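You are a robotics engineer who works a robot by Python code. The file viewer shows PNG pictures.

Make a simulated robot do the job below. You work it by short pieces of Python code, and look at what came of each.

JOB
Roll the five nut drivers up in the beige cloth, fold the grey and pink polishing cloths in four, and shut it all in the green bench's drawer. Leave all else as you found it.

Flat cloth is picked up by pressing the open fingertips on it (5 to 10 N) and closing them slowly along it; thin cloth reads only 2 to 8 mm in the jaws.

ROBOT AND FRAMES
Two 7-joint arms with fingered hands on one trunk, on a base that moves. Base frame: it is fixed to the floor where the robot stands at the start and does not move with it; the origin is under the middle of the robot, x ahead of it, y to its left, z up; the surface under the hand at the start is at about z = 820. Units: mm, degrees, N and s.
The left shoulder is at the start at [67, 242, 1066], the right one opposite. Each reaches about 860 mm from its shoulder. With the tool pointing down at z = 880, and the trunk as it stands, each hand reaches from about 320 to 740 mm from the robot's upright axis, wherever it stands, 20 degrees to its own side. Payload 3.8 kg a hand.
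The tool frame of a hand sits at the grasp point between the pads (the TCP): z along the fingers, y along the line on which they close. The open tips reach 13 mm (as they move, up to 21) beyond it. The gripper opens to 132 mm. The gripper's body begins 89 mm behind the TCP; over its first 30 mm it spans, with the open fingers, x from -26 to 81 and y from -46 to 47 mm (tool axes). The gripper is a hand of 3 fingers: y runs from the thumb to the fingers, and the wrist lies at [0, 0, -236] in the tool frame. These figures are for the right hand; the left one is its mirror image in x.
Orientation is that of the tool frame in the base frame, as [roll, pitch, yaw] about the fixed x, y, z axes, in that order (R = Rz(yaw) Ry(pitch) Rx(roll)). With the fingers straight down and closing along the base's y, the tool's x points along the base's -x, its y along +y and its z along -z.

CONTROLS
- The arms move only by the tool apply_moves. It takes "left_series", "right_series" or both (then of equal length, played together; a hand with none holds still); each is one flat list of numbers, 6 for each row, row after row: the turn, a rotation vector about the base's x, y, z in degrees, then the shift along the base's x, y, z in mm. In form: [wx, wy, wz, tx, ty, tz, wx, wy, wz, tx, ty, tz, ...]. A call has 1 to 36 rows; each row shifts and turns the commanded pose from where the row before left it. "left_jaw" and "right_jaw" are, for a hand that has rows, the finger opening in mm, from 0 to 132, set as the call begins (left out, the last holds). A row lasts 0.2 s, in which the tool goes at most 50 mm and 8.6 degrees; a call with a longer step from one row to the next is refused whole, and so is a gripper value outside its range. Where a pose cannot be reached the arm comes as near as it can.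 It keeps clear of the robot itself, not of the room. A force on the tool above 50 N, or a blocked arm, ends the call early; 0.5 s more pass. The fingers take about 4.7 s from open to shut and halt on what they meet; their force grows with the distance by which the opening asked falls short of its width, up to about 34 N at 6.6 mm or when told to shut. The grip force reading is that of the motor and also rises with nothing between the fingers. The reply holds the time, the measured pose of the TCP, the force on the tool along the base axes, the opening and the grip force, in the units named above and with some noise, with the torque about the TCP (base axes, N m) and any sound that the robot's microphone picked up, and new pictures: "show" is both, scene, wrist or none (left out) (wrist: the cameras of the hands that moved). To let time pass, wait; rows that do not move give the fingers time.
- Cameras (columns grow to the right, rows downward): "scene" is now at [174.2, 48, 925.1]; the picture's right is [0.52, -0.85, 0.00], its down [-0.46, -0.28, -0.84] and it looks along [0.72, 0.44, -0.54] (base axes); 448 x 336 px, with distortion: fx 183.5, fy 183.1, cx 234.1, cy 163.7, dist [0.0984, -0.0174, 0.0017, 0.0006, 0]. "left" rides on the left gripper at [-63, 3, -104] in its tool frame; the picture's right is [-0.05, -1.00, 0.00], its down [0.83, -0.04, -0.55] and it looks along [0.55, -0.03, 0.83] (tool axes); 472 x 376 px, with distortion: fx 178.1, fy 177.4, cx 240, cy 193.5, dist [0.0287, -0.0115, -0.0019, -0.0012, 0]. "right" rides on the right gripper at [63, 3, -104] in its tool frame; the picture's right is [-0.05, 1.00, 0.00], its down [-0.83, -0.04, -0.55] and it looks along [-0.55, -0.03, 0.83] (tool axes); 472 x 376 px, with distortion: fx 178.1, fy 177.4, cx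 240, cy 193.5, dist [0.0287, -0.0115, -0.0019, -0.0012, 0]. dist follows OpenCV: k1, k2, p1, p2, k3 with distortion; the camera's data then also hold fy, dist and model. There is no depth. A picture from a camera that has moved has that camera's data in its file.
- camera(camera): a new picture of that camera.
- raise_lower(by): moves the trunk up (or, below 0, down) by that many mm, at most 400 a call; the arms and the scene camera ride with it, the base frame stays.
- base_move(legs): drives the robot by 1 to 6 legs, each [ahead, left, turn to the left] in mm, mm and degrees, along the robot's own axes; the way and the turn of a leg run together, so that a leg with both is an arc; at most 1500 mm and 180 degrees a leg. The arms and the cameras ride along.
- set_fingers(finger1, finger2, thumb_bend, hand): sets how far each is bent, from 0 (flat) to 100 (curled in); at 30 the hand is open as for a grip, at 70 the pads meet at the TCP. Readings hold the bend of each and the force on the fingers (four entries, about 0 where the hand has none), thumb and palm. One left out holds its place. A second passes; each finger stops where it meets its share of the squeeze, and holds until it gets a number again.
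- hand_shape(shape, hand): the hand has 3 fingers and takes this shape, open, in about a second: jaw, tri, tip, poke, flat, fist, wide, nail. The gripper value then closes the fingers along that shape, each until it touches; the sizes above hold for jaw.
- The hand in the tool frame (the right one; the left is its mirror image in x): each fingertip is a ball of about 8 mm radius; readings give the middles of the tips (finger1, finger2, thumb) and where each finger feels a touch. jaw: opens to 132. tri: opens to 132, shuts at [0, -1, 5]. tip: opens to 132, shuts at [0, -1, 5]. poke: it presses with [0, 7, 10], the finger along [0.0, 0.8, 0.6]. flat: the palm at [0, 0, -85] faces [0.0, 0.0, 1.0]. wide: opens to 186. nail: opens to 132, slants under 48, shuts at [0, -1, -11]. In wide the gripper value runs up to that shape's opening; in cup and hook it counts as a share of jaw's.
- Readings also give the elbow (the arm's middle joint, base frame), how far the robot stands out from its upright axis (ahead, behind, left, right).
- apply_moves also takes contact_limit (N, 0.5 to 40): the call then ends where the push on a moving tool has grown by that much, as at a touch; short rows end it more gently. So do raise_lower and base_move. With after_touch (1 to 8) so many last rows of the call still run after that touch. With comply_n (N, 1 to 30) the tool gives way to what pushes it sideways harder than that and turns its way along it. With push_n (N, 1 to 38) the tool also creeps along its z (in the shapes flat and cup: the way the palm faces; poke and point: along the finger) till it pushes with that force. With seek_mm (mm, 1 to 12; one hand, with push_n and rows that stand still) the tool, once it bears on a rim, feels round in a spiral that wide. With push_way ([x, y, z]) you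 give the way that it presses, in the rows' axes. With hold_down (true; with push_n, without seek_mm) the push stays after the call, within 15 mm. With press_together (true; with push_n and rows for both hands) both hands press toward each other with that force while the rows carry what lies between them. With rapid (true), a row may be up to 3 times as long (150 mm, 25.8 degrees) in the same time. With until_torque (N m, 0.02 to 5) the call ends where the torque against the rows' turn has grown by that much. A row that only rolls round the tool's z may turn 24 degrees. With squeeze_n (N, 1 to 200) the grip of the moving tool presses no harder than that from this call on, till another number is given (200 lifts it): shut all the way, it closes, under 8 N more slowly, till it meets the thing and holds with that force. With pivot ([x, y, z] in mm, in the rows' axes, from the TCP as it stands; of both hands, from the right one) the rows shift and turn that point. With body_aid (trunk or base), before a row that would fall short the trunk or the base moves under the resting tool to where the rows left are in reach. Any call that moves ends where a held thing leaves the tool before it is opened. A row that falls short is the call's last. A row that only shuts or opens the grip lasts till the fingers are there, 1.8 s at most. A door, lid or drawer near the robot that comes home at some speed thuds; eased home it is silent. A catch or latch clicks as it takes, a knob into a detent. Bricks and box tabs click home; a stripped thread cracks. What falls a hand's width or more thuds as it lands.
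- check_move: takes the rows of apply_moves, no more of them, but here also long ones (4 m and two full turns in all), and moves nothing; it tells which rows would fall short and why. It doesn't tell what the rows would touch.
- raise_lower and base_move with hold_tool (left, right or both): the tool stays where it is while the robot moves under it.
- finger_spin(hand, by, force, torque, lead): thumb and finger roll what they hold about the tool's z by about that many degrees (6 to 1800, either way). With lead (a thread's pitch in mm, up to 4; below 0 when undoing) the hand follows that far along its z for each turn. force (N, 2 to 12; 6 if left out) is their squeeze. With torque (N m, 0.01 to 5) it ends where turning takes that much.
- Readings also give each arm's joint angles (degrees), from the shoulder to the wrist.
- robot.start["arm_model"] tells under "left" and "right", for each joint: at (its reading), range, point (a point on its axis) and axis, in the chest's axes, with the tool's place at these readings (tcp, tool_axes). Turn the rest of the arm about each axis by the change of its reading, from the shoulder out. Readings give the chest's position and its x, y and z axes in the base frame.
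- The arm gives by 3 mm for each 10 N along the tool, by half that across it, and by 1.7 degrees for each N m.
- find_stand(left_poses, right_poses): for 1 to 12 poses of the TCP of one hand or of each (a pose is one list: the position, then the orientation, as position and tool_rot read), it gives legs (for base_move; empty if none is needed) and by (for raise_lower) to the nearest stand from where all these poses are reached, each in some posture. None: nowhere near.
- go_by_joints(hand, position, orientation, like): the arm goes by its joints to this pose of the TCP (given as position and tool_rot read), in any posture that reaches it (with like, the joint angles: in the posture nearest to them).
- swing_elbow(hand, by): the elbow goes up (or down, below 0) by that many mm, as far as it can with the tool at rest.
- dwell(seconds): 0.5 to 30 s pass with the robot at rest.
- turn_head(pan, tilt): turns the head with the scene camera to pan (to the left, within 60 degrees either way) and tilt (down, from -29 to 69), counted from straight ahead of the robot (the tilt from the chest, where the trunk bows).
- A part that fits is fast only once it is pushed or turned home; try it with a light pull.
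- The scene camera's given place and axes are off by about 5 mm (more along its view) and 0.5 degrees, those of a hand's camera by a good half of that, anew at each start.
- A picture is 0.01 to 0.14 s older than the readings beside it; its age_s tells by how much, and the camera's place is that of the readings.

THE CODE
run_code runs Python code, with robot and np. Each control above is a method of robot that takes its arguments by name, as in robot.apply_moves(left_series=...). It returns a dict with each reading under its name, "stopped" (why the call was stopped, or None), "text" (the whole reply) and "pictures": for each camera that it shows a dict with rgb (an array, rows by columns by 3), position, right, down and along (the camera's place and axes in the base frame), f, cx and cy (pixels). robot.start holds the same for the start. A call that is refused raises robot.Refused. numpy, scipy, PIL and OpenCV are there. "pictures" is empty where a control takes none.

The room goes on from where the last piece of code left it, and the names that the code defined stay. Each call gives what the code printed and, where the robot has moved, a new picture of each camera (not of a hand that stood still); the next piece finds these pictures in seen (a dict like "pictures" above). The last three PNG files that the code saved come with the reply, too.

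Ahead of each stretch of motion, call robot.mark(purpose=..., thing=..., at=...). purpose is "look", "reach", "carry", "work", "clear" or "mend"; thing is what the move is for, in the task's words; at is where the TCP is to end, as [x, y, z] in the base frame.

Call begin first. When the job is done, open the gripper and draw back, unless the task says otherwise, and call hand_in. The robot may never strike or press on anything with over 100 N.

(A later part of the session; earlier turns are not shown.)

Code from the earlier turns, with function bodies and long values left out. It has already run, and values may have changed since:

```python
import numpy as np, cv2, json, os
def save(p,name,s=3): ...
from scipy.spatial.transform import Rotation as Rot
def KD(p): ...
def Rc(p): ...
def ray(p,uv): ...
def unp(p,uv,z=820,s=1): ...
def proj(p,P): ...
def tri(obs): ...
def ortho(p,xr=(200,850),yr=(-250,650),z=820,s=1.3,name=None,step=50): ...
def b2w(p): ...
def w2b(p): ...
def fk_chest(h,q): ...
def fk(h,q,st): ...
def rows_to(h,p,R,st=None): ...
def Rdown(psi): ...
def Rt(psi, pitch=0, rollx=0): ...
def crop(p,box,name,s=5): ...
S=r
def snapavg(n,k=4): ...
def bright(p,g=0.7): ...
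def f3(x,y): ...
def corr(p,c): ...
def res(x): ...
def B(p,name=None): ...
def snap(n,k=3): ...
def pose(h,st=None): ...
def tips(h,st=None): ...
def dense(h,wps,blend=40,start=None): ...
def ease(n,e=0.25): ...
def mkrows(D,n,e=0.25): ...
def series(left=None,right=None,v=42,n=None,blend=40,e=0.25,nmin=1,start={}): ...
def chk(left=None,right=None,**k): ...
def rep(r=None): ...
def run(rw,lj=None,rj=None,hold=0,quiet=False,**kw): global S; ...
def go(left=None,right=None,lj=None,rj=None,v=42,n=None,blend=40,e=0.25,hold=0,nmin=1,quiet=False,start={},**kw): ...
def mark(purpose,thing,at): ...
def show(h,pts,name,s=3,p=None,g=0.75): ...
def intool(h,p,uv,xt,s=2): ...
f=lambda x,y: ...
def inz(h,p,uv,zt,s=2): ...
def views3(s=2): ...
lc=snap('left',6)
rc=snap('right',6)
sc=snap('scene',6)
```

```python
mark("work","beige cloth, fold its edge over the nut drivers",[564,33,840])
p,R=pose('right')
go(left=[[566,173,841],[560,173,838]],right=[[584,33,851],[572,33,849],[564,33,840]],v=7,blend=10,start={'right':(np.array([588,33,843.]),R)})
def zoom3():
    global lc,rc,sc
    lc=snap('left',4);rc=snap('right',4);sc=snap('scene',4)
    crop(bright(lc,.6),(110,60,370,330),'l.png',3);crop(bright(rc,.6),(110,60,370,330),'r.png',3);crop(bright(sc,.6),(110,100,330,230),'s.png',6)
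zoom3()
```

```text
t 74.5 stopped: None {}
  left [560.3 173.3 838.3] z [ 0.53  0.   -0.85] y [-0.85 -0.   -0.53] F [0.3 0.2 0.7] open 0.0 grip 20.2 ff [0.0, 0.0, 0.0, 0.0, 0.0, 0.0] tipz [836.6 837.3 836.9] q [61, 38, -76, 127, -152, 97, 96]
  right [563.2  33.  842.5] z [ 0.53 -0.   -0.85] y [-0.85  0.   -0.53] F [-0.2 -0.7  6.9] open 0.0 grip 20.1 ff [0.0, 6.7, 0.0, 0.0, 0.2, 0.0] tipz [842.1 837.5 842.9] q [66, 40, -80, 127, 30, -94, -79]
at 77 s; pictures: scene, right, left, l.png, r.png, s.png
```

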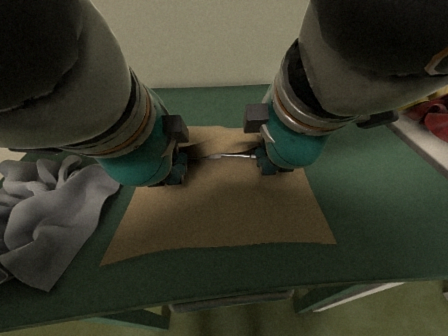

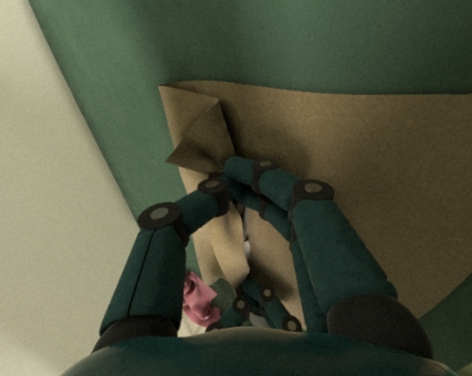

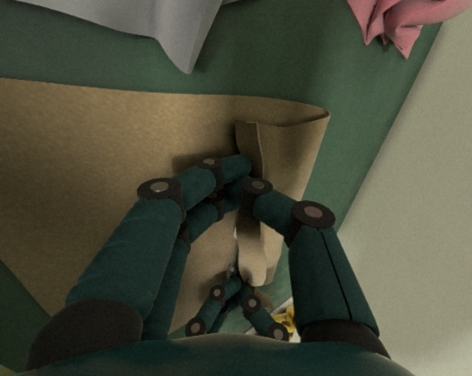

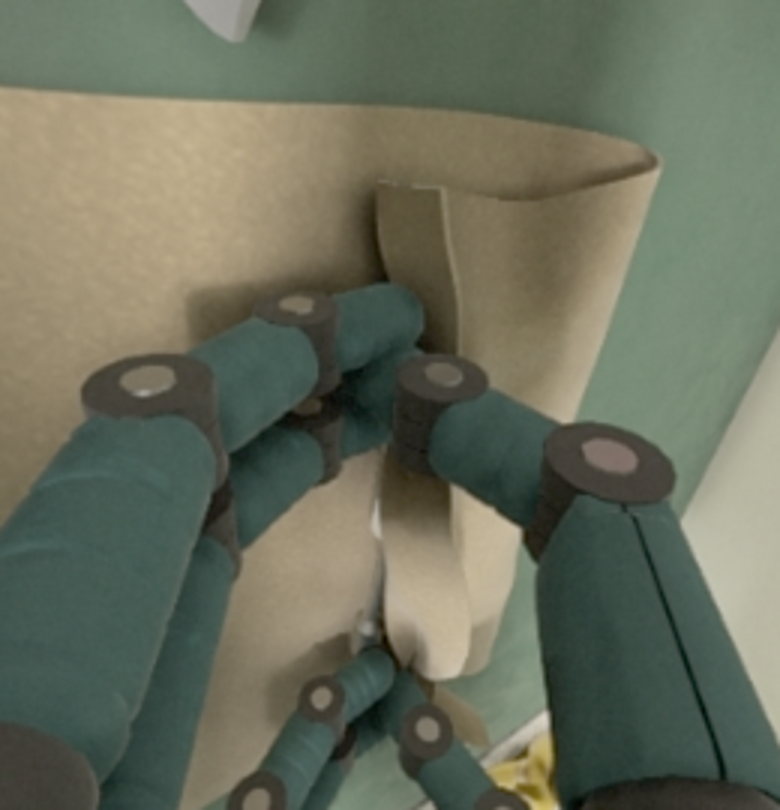

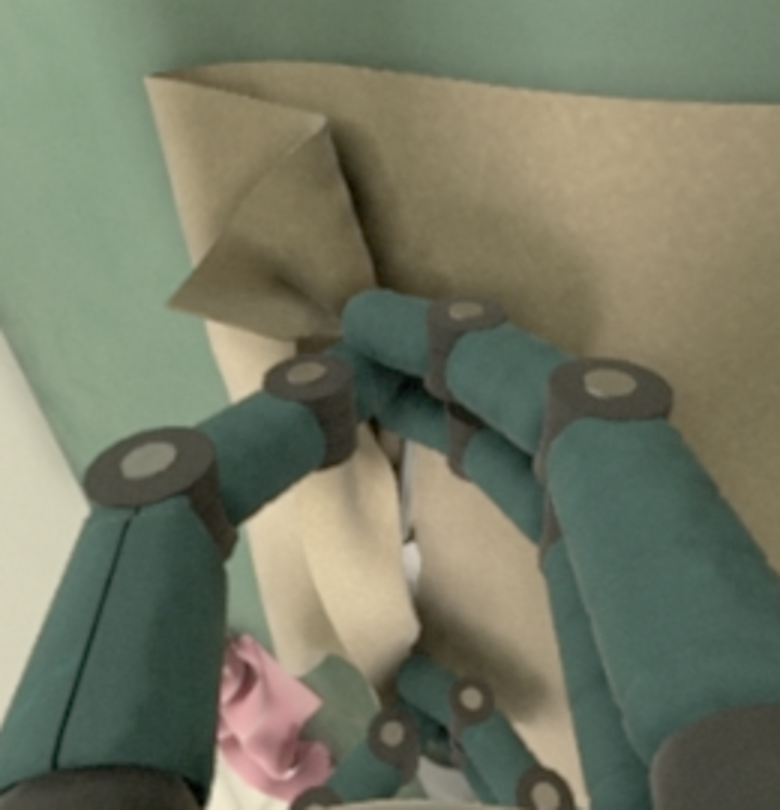

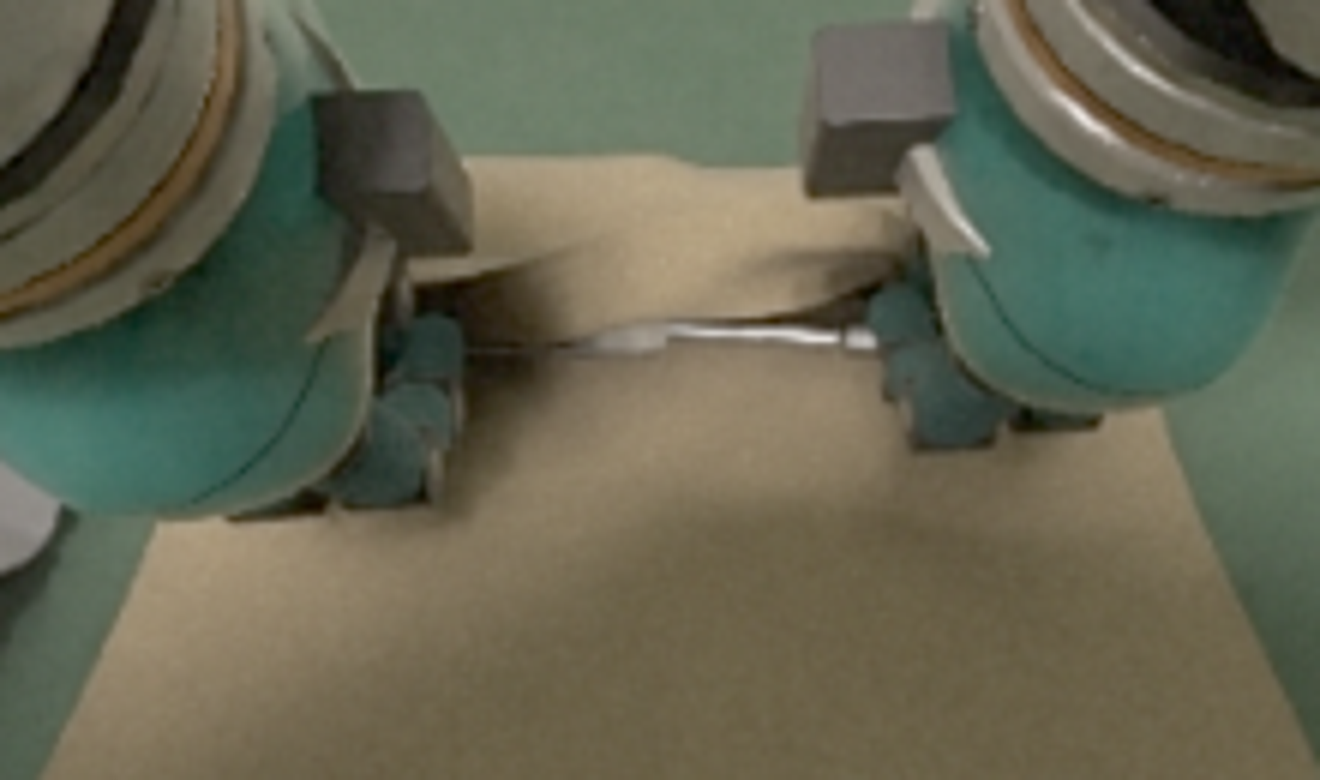

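```python
mark("clear","beige cloth",[585,25,890])
p,R=pose('right')
go(left=[[558,173,841]],right=[[560,33,846]],lj=24,rj=24,n=4,e=0,start={'right':(np.array([564,33,840.]),R)},quiet=True)
go(left=[[552,175,870],([590,180,895],Rt(180,5))],right=[[554,31,874],([590,25,895],Rt(180,5))],lj=80,rj=80,v=22,blend=25)
zoom3()
```

```text
t 82.1 stopped: None {}
  left [589.7 179.2 894.4] z [ 0.08 -0.   -1.  ] y [-1.   -0.   -0.08] F [0.1 0.3 0.3] open 82.4 grip 0.0 ff [0.0, 0.1, 0.1, 0.0, 0.1, 0.0] tipz [885.1 885.7 894. ] q [72, 40, -62, 108, -109, 95, 78]
  right [590.2  25.5 896.1] z [ 0.09  0.   -1.  ] y [-1.   -0.   -0.09] F [-0.2  0.1 -0.3] open 78.4 grip 0.1 ff [0.1, 0.0, 0.1, 0.0, 0.1, 0.0] tipz [886.9 887.5 896.6] q [74, 42, -65, 109, 72, -92, -101]
at 82 s; pictures: scene, right, left, l.png, r.png, s.png
```

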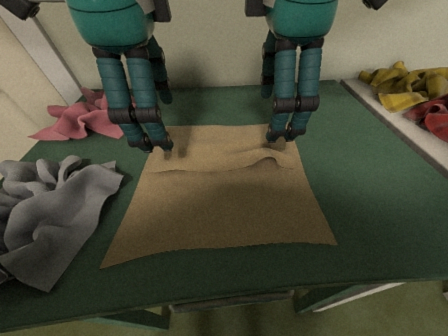

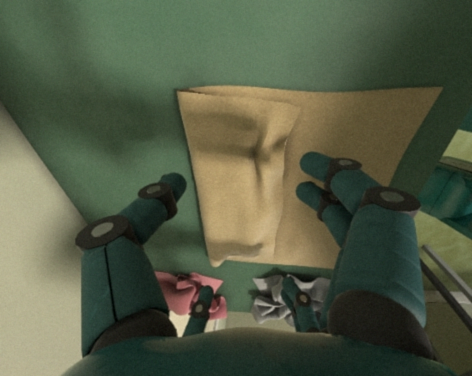

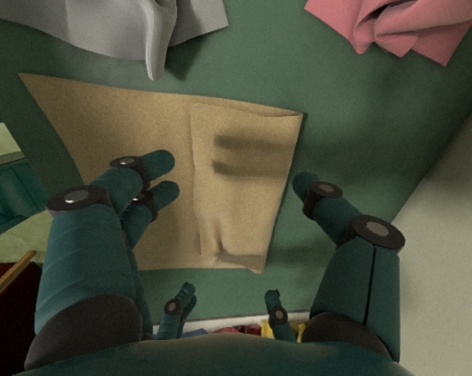

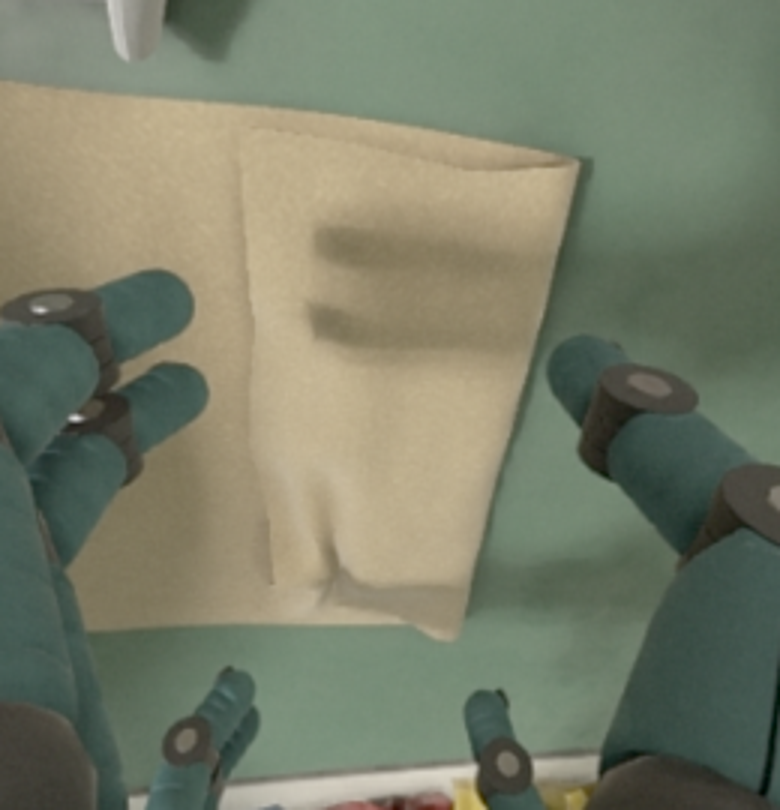

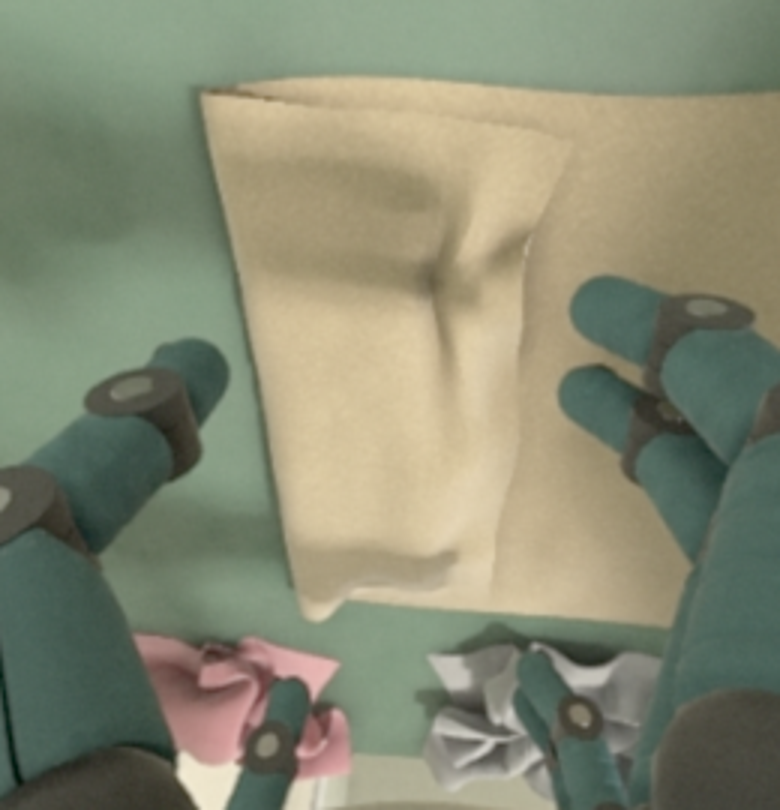

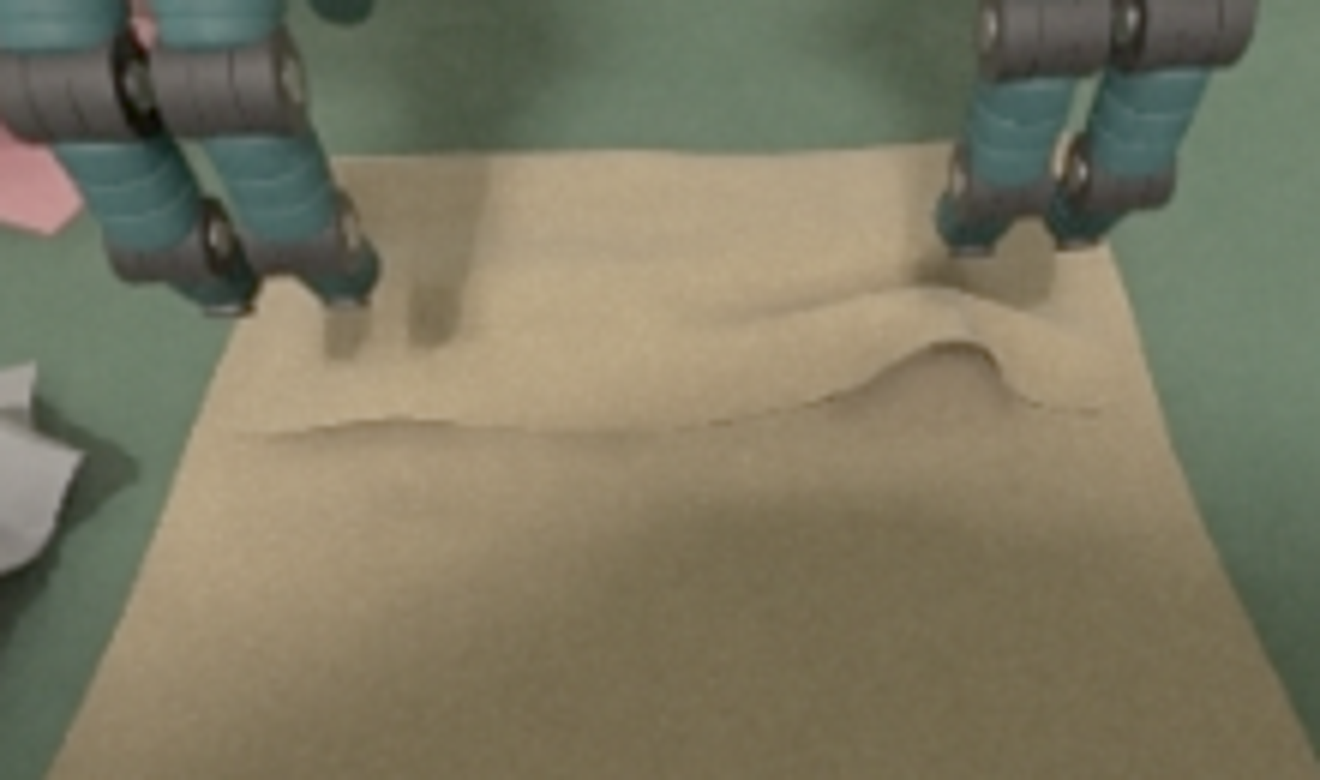

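```python
def contrast(p,lo=2,hi=98,g=1.0,box=None):
    q=dict(p);a=np.array(p['rgb'],float);b=a if box is None else a[box[1]:box[3],box[0]:box[2]]
    l,h=np.percentile(b,lo),np.percentile(b,hi);q['rgb']=255*np.clip((a-l)/(h-l),0,1)**g;return q
def orth3(xr,yr,z,s=3,step=20,cams=None):
    for n,p in zip('lrs',cams or (lc,rc,sc)): ortho(contrast(p,g=.9),xr,yr,z=z,s=s,name='o_'+n+'.png',step=step)
orth3((410,700),(-60,260),821,s=3)
print(tri([(lc,(110*3+578,60*3+162),3),(rc,(110*3+315,60*3+615),3)]))
print(tri([(lc,(110*3+452,60*3+638),3),(rc,(110*3+203,60*3+93),3)]))
```

```text
(array([649.11, 218.17, 831.12]), [np.float64(1.073619413667688), np.float64(1.0736194136678683)])
(array([646.27, -27.49, 828.03]), [np.float64(3.316822880399663), np.float64(3.3168228803997306)])
at 82 s; pictures: o_l.png, o_r.png, o_s.png
```

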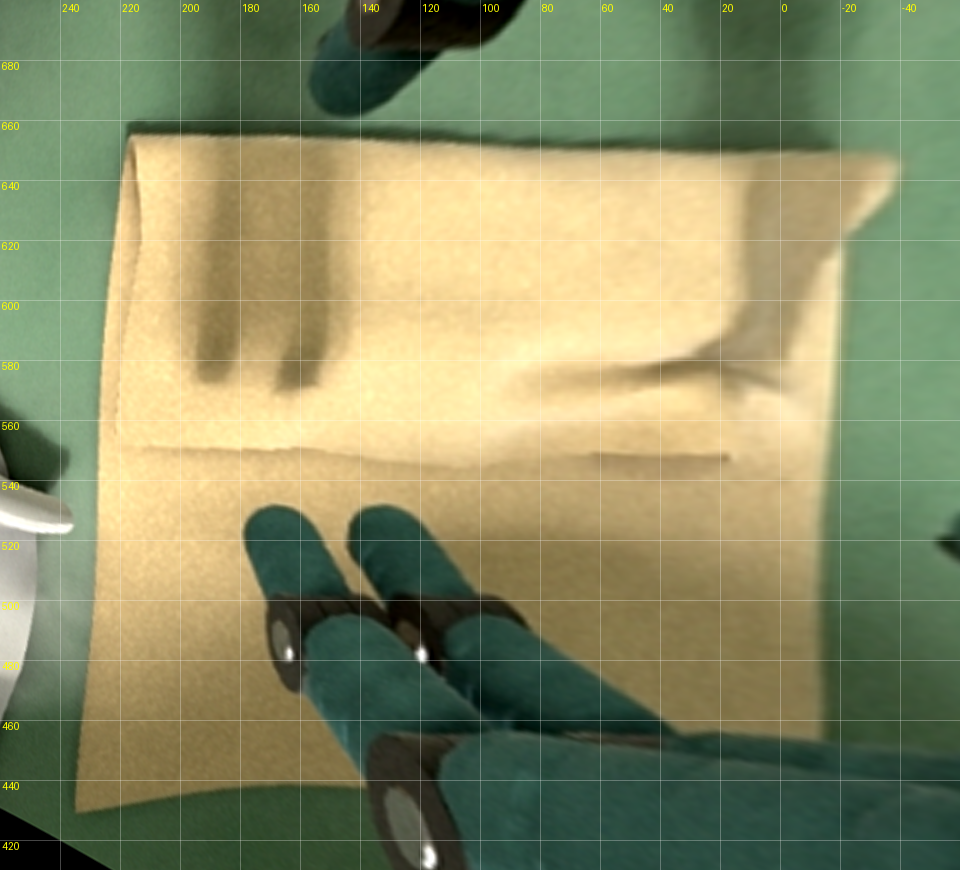

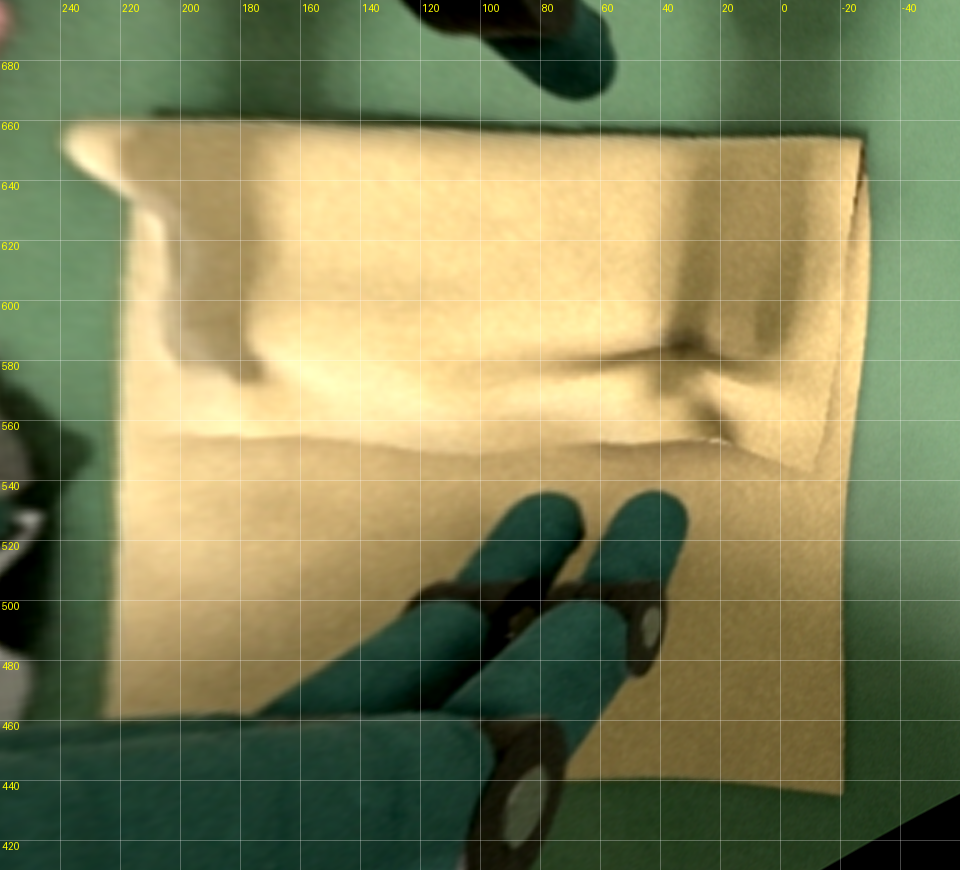

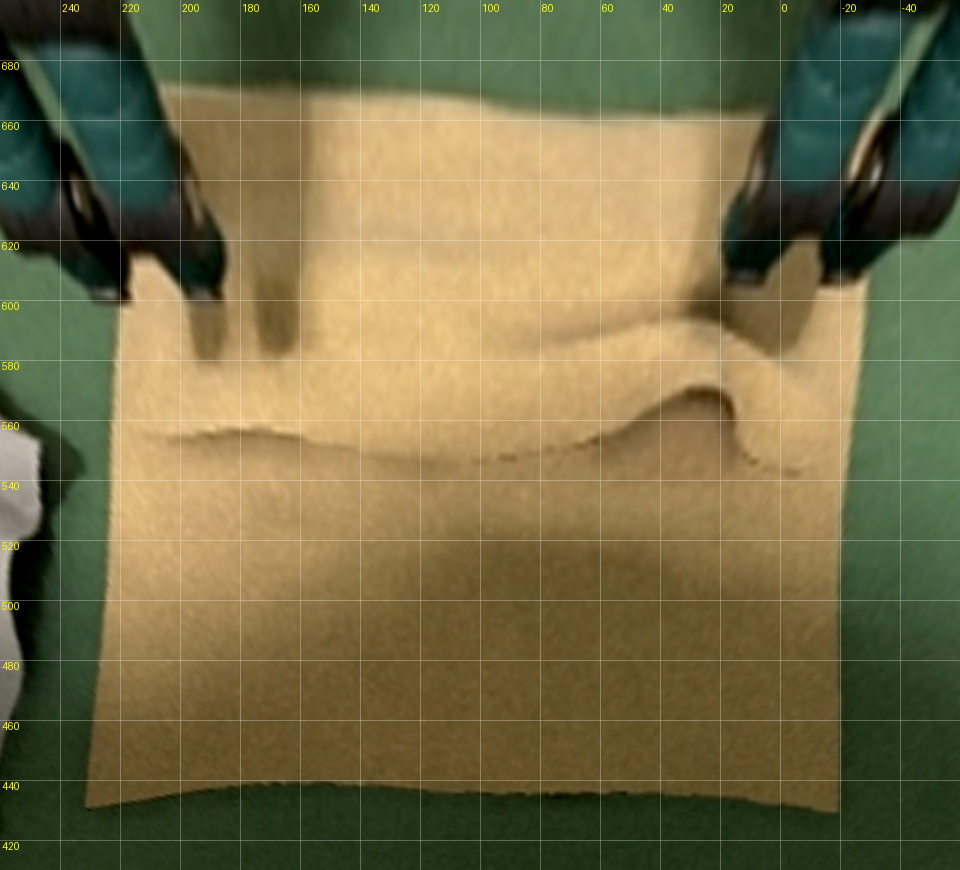

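```python
def Rs(pitch,roll=0,psi=180): return Rot.from_euler('y',-pitch,degrees=True).as_matrix()@Rot.from_euler('x',roll,degrees=True).as_matrix()@Rdown(psi)
def chk2(L,R):
    rows={}
    for h,W in(('left',L),('right',R)):
        p0,R0=pose(h);o=[]
        for p,Rm in W:
            o+=list(b2w((Rot.from_matrix(Rm)*Rot.from_matrix(R0).inv()).as_rotvec(degrees=True)))+list(b2w(np.array(p)-p0));p0,R0=np.array(p,float),Rm
        rows[h+'_series']=o
    return robot.check_move(**rows)['text'].split('\n')[:2]
for u in (580,595,610):
  for sp in (0,6):
    l=lambda th,z=860:([u,148,z],Rs(th,-sp)); r_=lambda th,z=860:([u,56,z],Rs(th,sp))
    print(u,sp,chk2([l(0,835),l(45),l(45),l(45),l(-40),l(-40),l(45),l(60)],[r_(0,835),r_(45),r_(-40),r_(-40),r_(45),r_(45),r_(-40),r_(60)]))
```

```text
580 0 ['every row is in reach', 'left fingertips at the last pose, as now bent (base frame): [[490.0, 316.0, 815.0], [498.0, 293.0, 816.0], [540.0, 318.0, 901.0]]']
580 6 ['every row is in reach', 'left fingertips at the last pose, as now bent (base frame): [[491.0, 316.0, 815.0], [497.0, 292.0, 817.0], [540.0, 318.0, 901.0]]']
595 0 ['every row is in reach', 'left fingertips at the last pose, as now bent (base frame): [[505.0, 320.0, 815.0], [512.0, 297.0, 816.0], [554.0, 323.0, 901.0]]']
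595 6 ['every row is in reach', 'left fingertips at the last pose, as now bent (base frame): [[506.0, 320.0, 815.0], [511.0, 297.0, 817.0], [554.0, 322.0, 901.0]]']
610 0 ['every row is in reach', 'left fingertips at the last pose, as now bent (base frame): [[519.0, 325.0, 815.0], [526.0, 302.0, 816.0], [568.0, 327.0, 901.0]]']
610 6 ['every row is in reach', 'left fingertips at the last pose, as now bent (base frame): [[520.0, 324.0, 815.0], [525.0, 301.0, 817.0], [568.0, 326.0, 901.0]]']
at 82 s; pictures: scene
```

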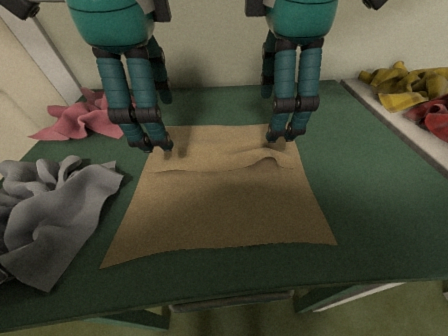

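```python
SP=4
mark("reach","beige cloth with the nut drivers",[612,56,834])
go(left=[([608,150,868],Rs(0,-SP)),[610,148,835.5]],right=[([610,54,868],Rs(0,SP)),[612,56,834]],lj=92,rj=92,v=16,blend=20)
zoom3()
```

```text
t 83.8 stopped: None {}
  left [610.7 148.6 835.2] z [-0.   -0.07 -1.  ] y [-1.  0.  0.] F [-0.1 -0.1  0.8] open 90.2 grip 0.0 ff [0.0, 0.1, 0.0, 0.1, 0.1, 0.0] tipz [829.3 831.4 830.6] q [69, 33, -64, 94, -110, 88, 70]
  right [611.5  56.4 833.1] z [-0.01  0.07 -1.  ] y [-1.   -0.    0.01] F [-0.2  0.1  0.2] open 91.1 grip 0.0 ff [0.1, 0.0, 0.1, 0.1, 0.1, 0.1] tipz [827.9 829.2 828.5] q [70, 35, -67, 94, 72, -85, -110]
at 84 s; pictures: scene, right, left, l.png, r.png, s.png
```

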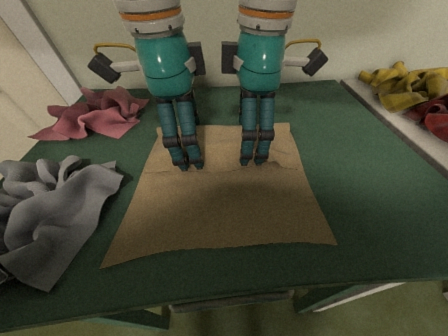

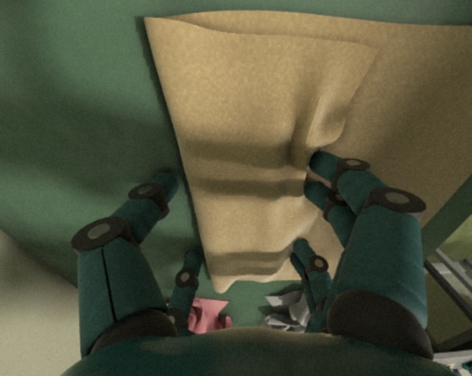

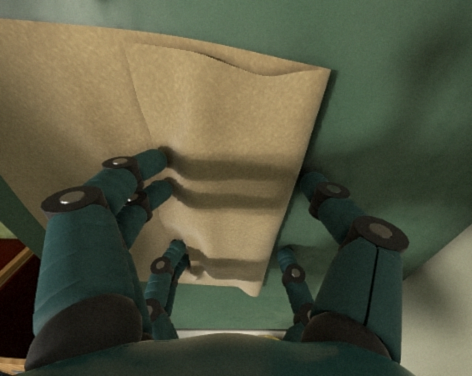

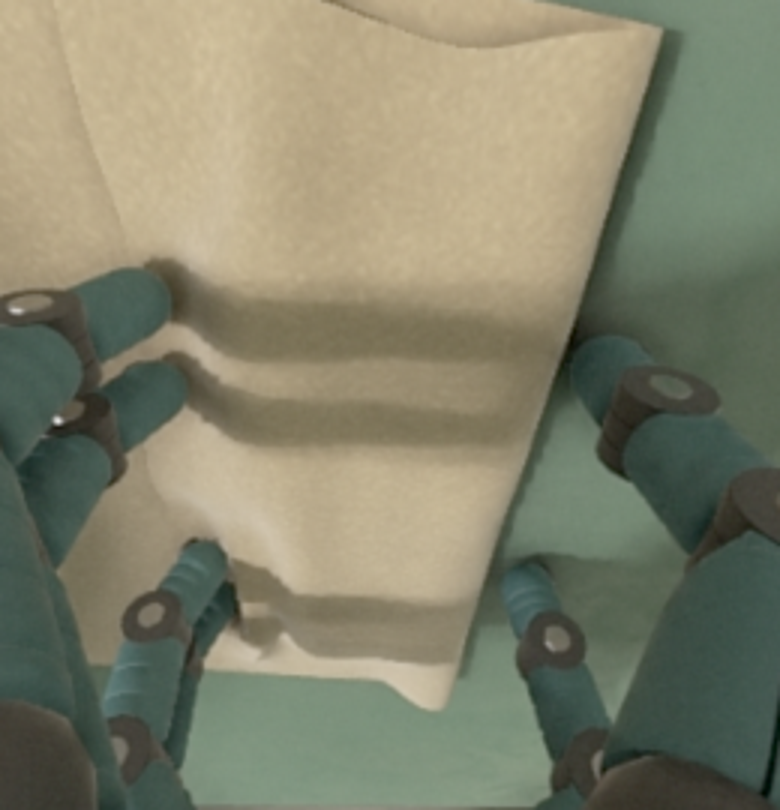

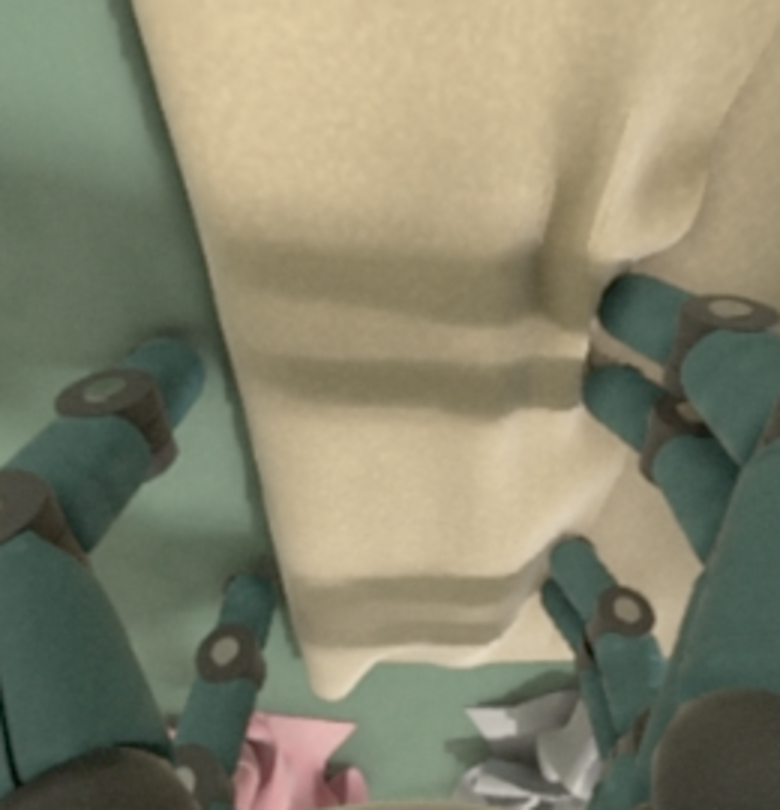

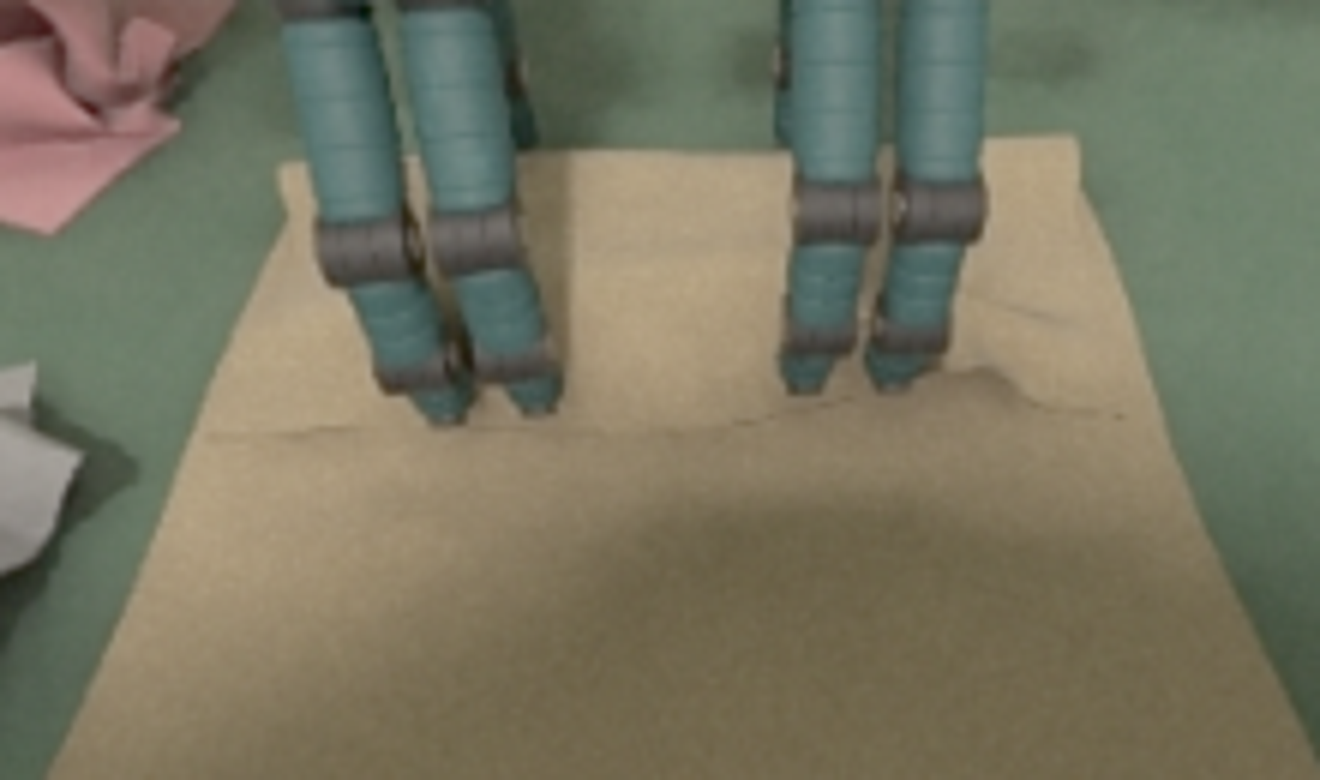

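```python
mark("work","beige cloth with the nut drivers, gather",[612,56,833])
z=np.zeros((10,6))
run({'left':z,'right':z},lj=22,rj=22,squeeze_n=15)
print(S['text'])
zoom3()
```

```text
t 87.4 stopped: None {}
  left [610.3 148.6 836. ] z [-0.   -0.07 -1.  ] y [-1.  0.  0.] F [-0.4  0.   2. ] open 20.5 grip 1.9 ff [0.0, 0.1, 0.0, 0.0, 0.0, 0.0] tipz [830.3 831.8 831.9] q [69, 33, -64, 94, -110, 88, 70]
  right [611.4  56.1 833.3] z [-0.01  0.07 -1.  ] y [-1.   -0.    0.01] F [ 0.1 -0.   0.4] open 16.6 grip 0.8 ff [0.1, 0.0, 0.0, 0.0, 0.0, 0.0] tipz [827.6 829.1 829.6] q [70, 35, -67, 94, 72, -85, -110]
time: 87.4
left_position: [541.3, 318.7, 836.0]
left_tool_rot: [179.9, -3.9, -73.2]
left_force: [-0.4, -0.1, 2.0]
left_mean force: [-0.6, -0.17, 2.28]
left_wrist_torque: [-0.06, 0.0, 0.01]
left_opening: 20.5
left_gripper_force: 1.9
left_shape: jaw
left_bend: [66.0, 66.0, 62.0]
left_finger forces: [0.0, 0.1, 0.0, 0.0, 0.0, 0.0]
left_fingertips: [[-12.5, 16.4, 4.9], [11.6, 14.8, 5.0], [-0.3, -21.0, 4.1]]
left_joint angles: [68.9, 33.2, -64.2, 93.7, -109.5, 87.6, 70.3]
left_elbow: [338.1, 558.0, 1075.8]
right_position: [569.1, 230.4, 833.3]
right_tool_rot: [179.6, 4.1, -73.2]
right_force: [0.1, 0.0, 0.4]
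right_mean force: [-0.35, -0.2, 0.52]
right_wrist_torque: [-0.02, -0.01, 0.01]
right_opening: 16.6
right_gripper_force: 0.8
right_shape: jaw
right_bend: [67.0, 68.0, 63.0]
right_finger forces: [0.1, 0.0, 0.0, 0.0, 0.0, 0.0]
right_fingertips: [[12.3, 12.5, 4.9], [-12.1, 11.2, 5.2], [-0.5, -20.0, 3.6]]
right_joint angles: [70.0, 35.0, -66.6, 93.9, 72.5, -85.2, -109.8]
right_elbow: [532.9, -81.0, 1084.2]
left joints allow a turn about the tool's z of: [240.0, -120.0]
right joints allow a turn about the tool's z of: [300.0, -60.0]
trunk travel left (down, up): [-481.0, 0.0]
robot x, y, heading: [135.5, 153.6, 17.1]
stands out: [500.0, 280.0, 390.0, 400.0]
chest position: [119.1, 146.4, 1183.5]
chest axes: [[0.9498, 0.2881, -0.1218], [-0.2903, 0.9569, 0.0], [0.1165, 0.0353, 0.9926]]
head pan, tilt: [-5.0, 48.1]
at 89 s; pictures: scene, right, left, l.png, r.png, s.png
```

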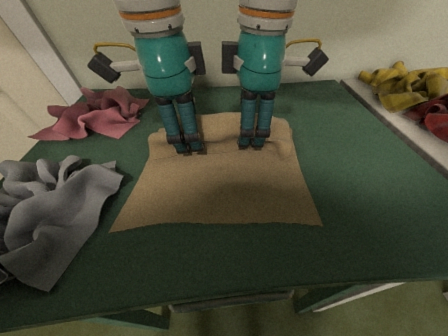

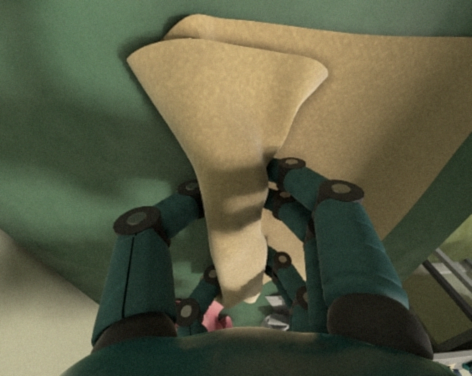

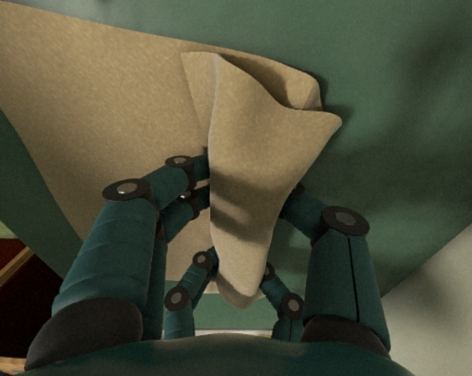

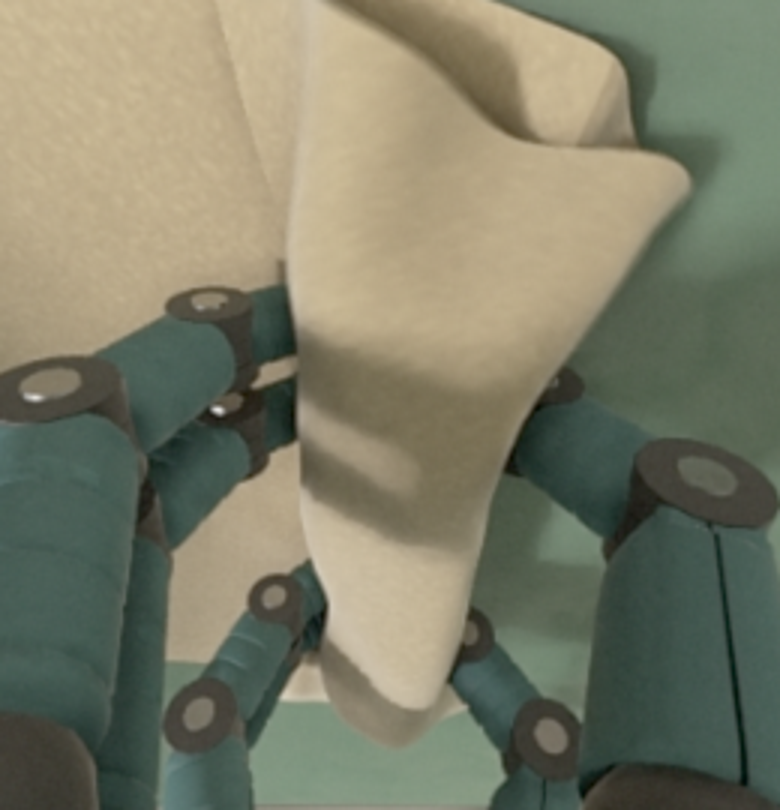

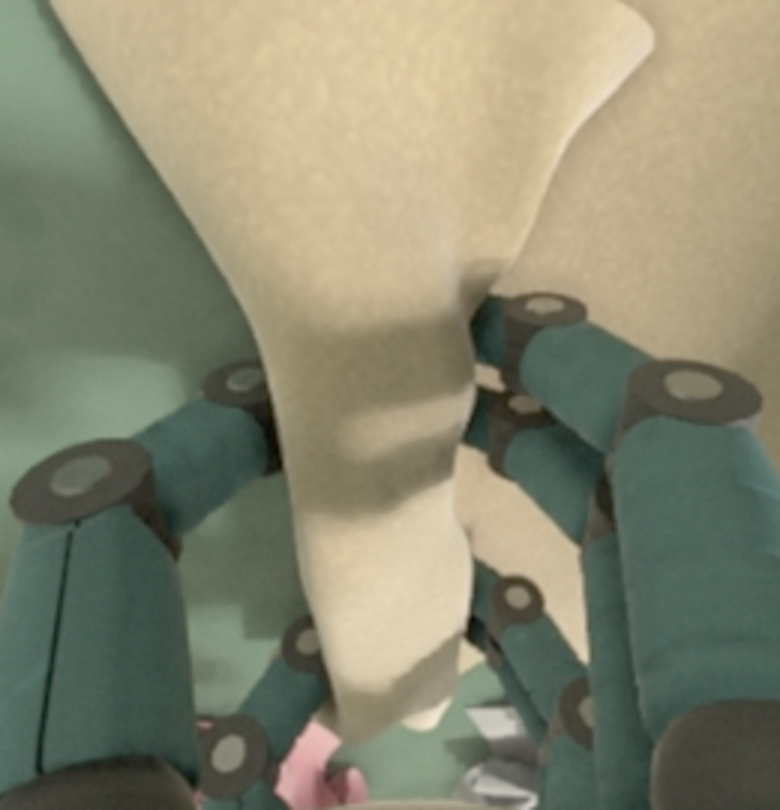

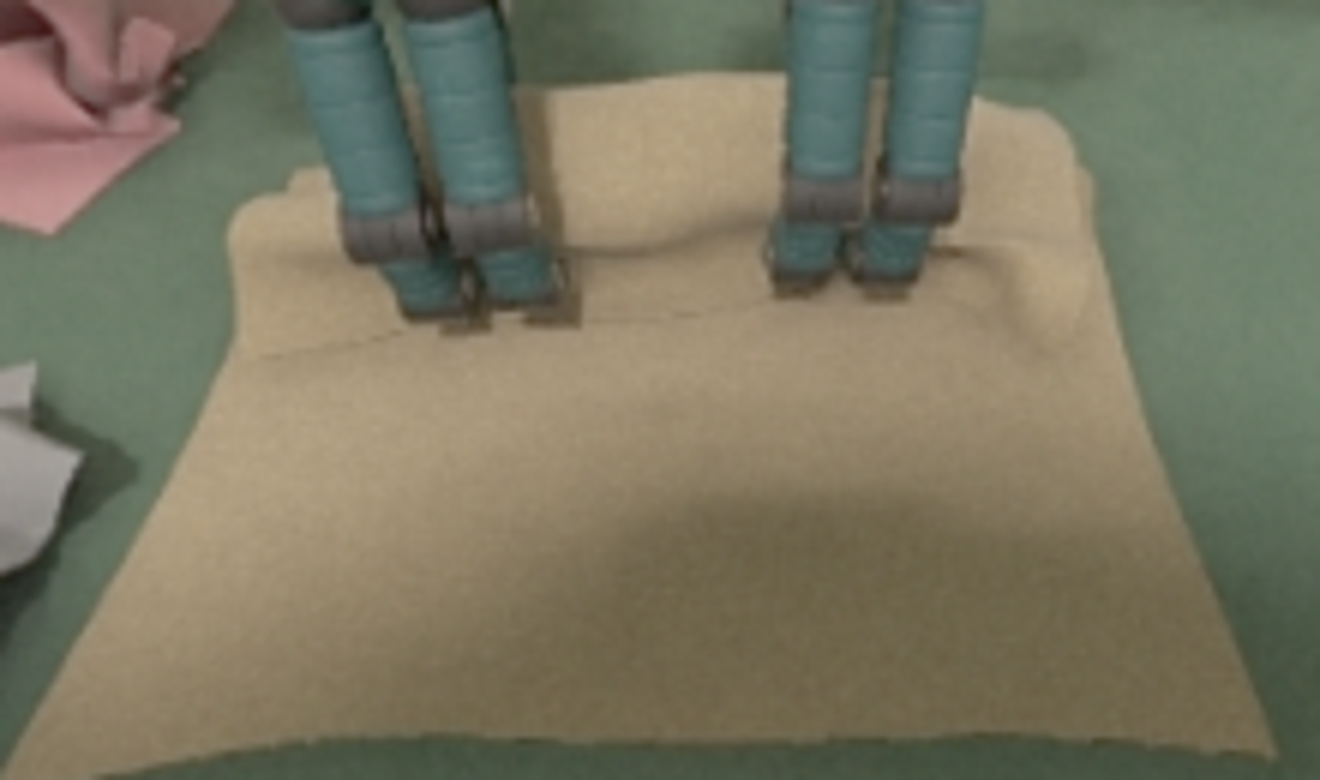

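```python
lc=snap('left',5);rc=snap('right',5);sc=snap('scene',5)
save(contrast(lc,g=.8),'l.png',3);save(contrast(rc,g=.8),'r.png',3)
d=ray(sc,(110+700/6,100+75/6))[0];o=sc['position']
print([(o+d*(u-o[0])/d[0]).round(1) for u in(610,620,630)])
print(unp(sc,[(110,232),(321,225),(215,223)],819))
```

```text
[array([610. ,  89.6, 882.6]), array([620. ,  89.1, 876.3]), array([630. ,  88.7, 870. ])]
[[468.58 236.09 819.  ]
 [452.57 -12.09 819.  ]
 [465.51 115.4  819.  ]]
at 89 s; pictures: l.png, r.png
```

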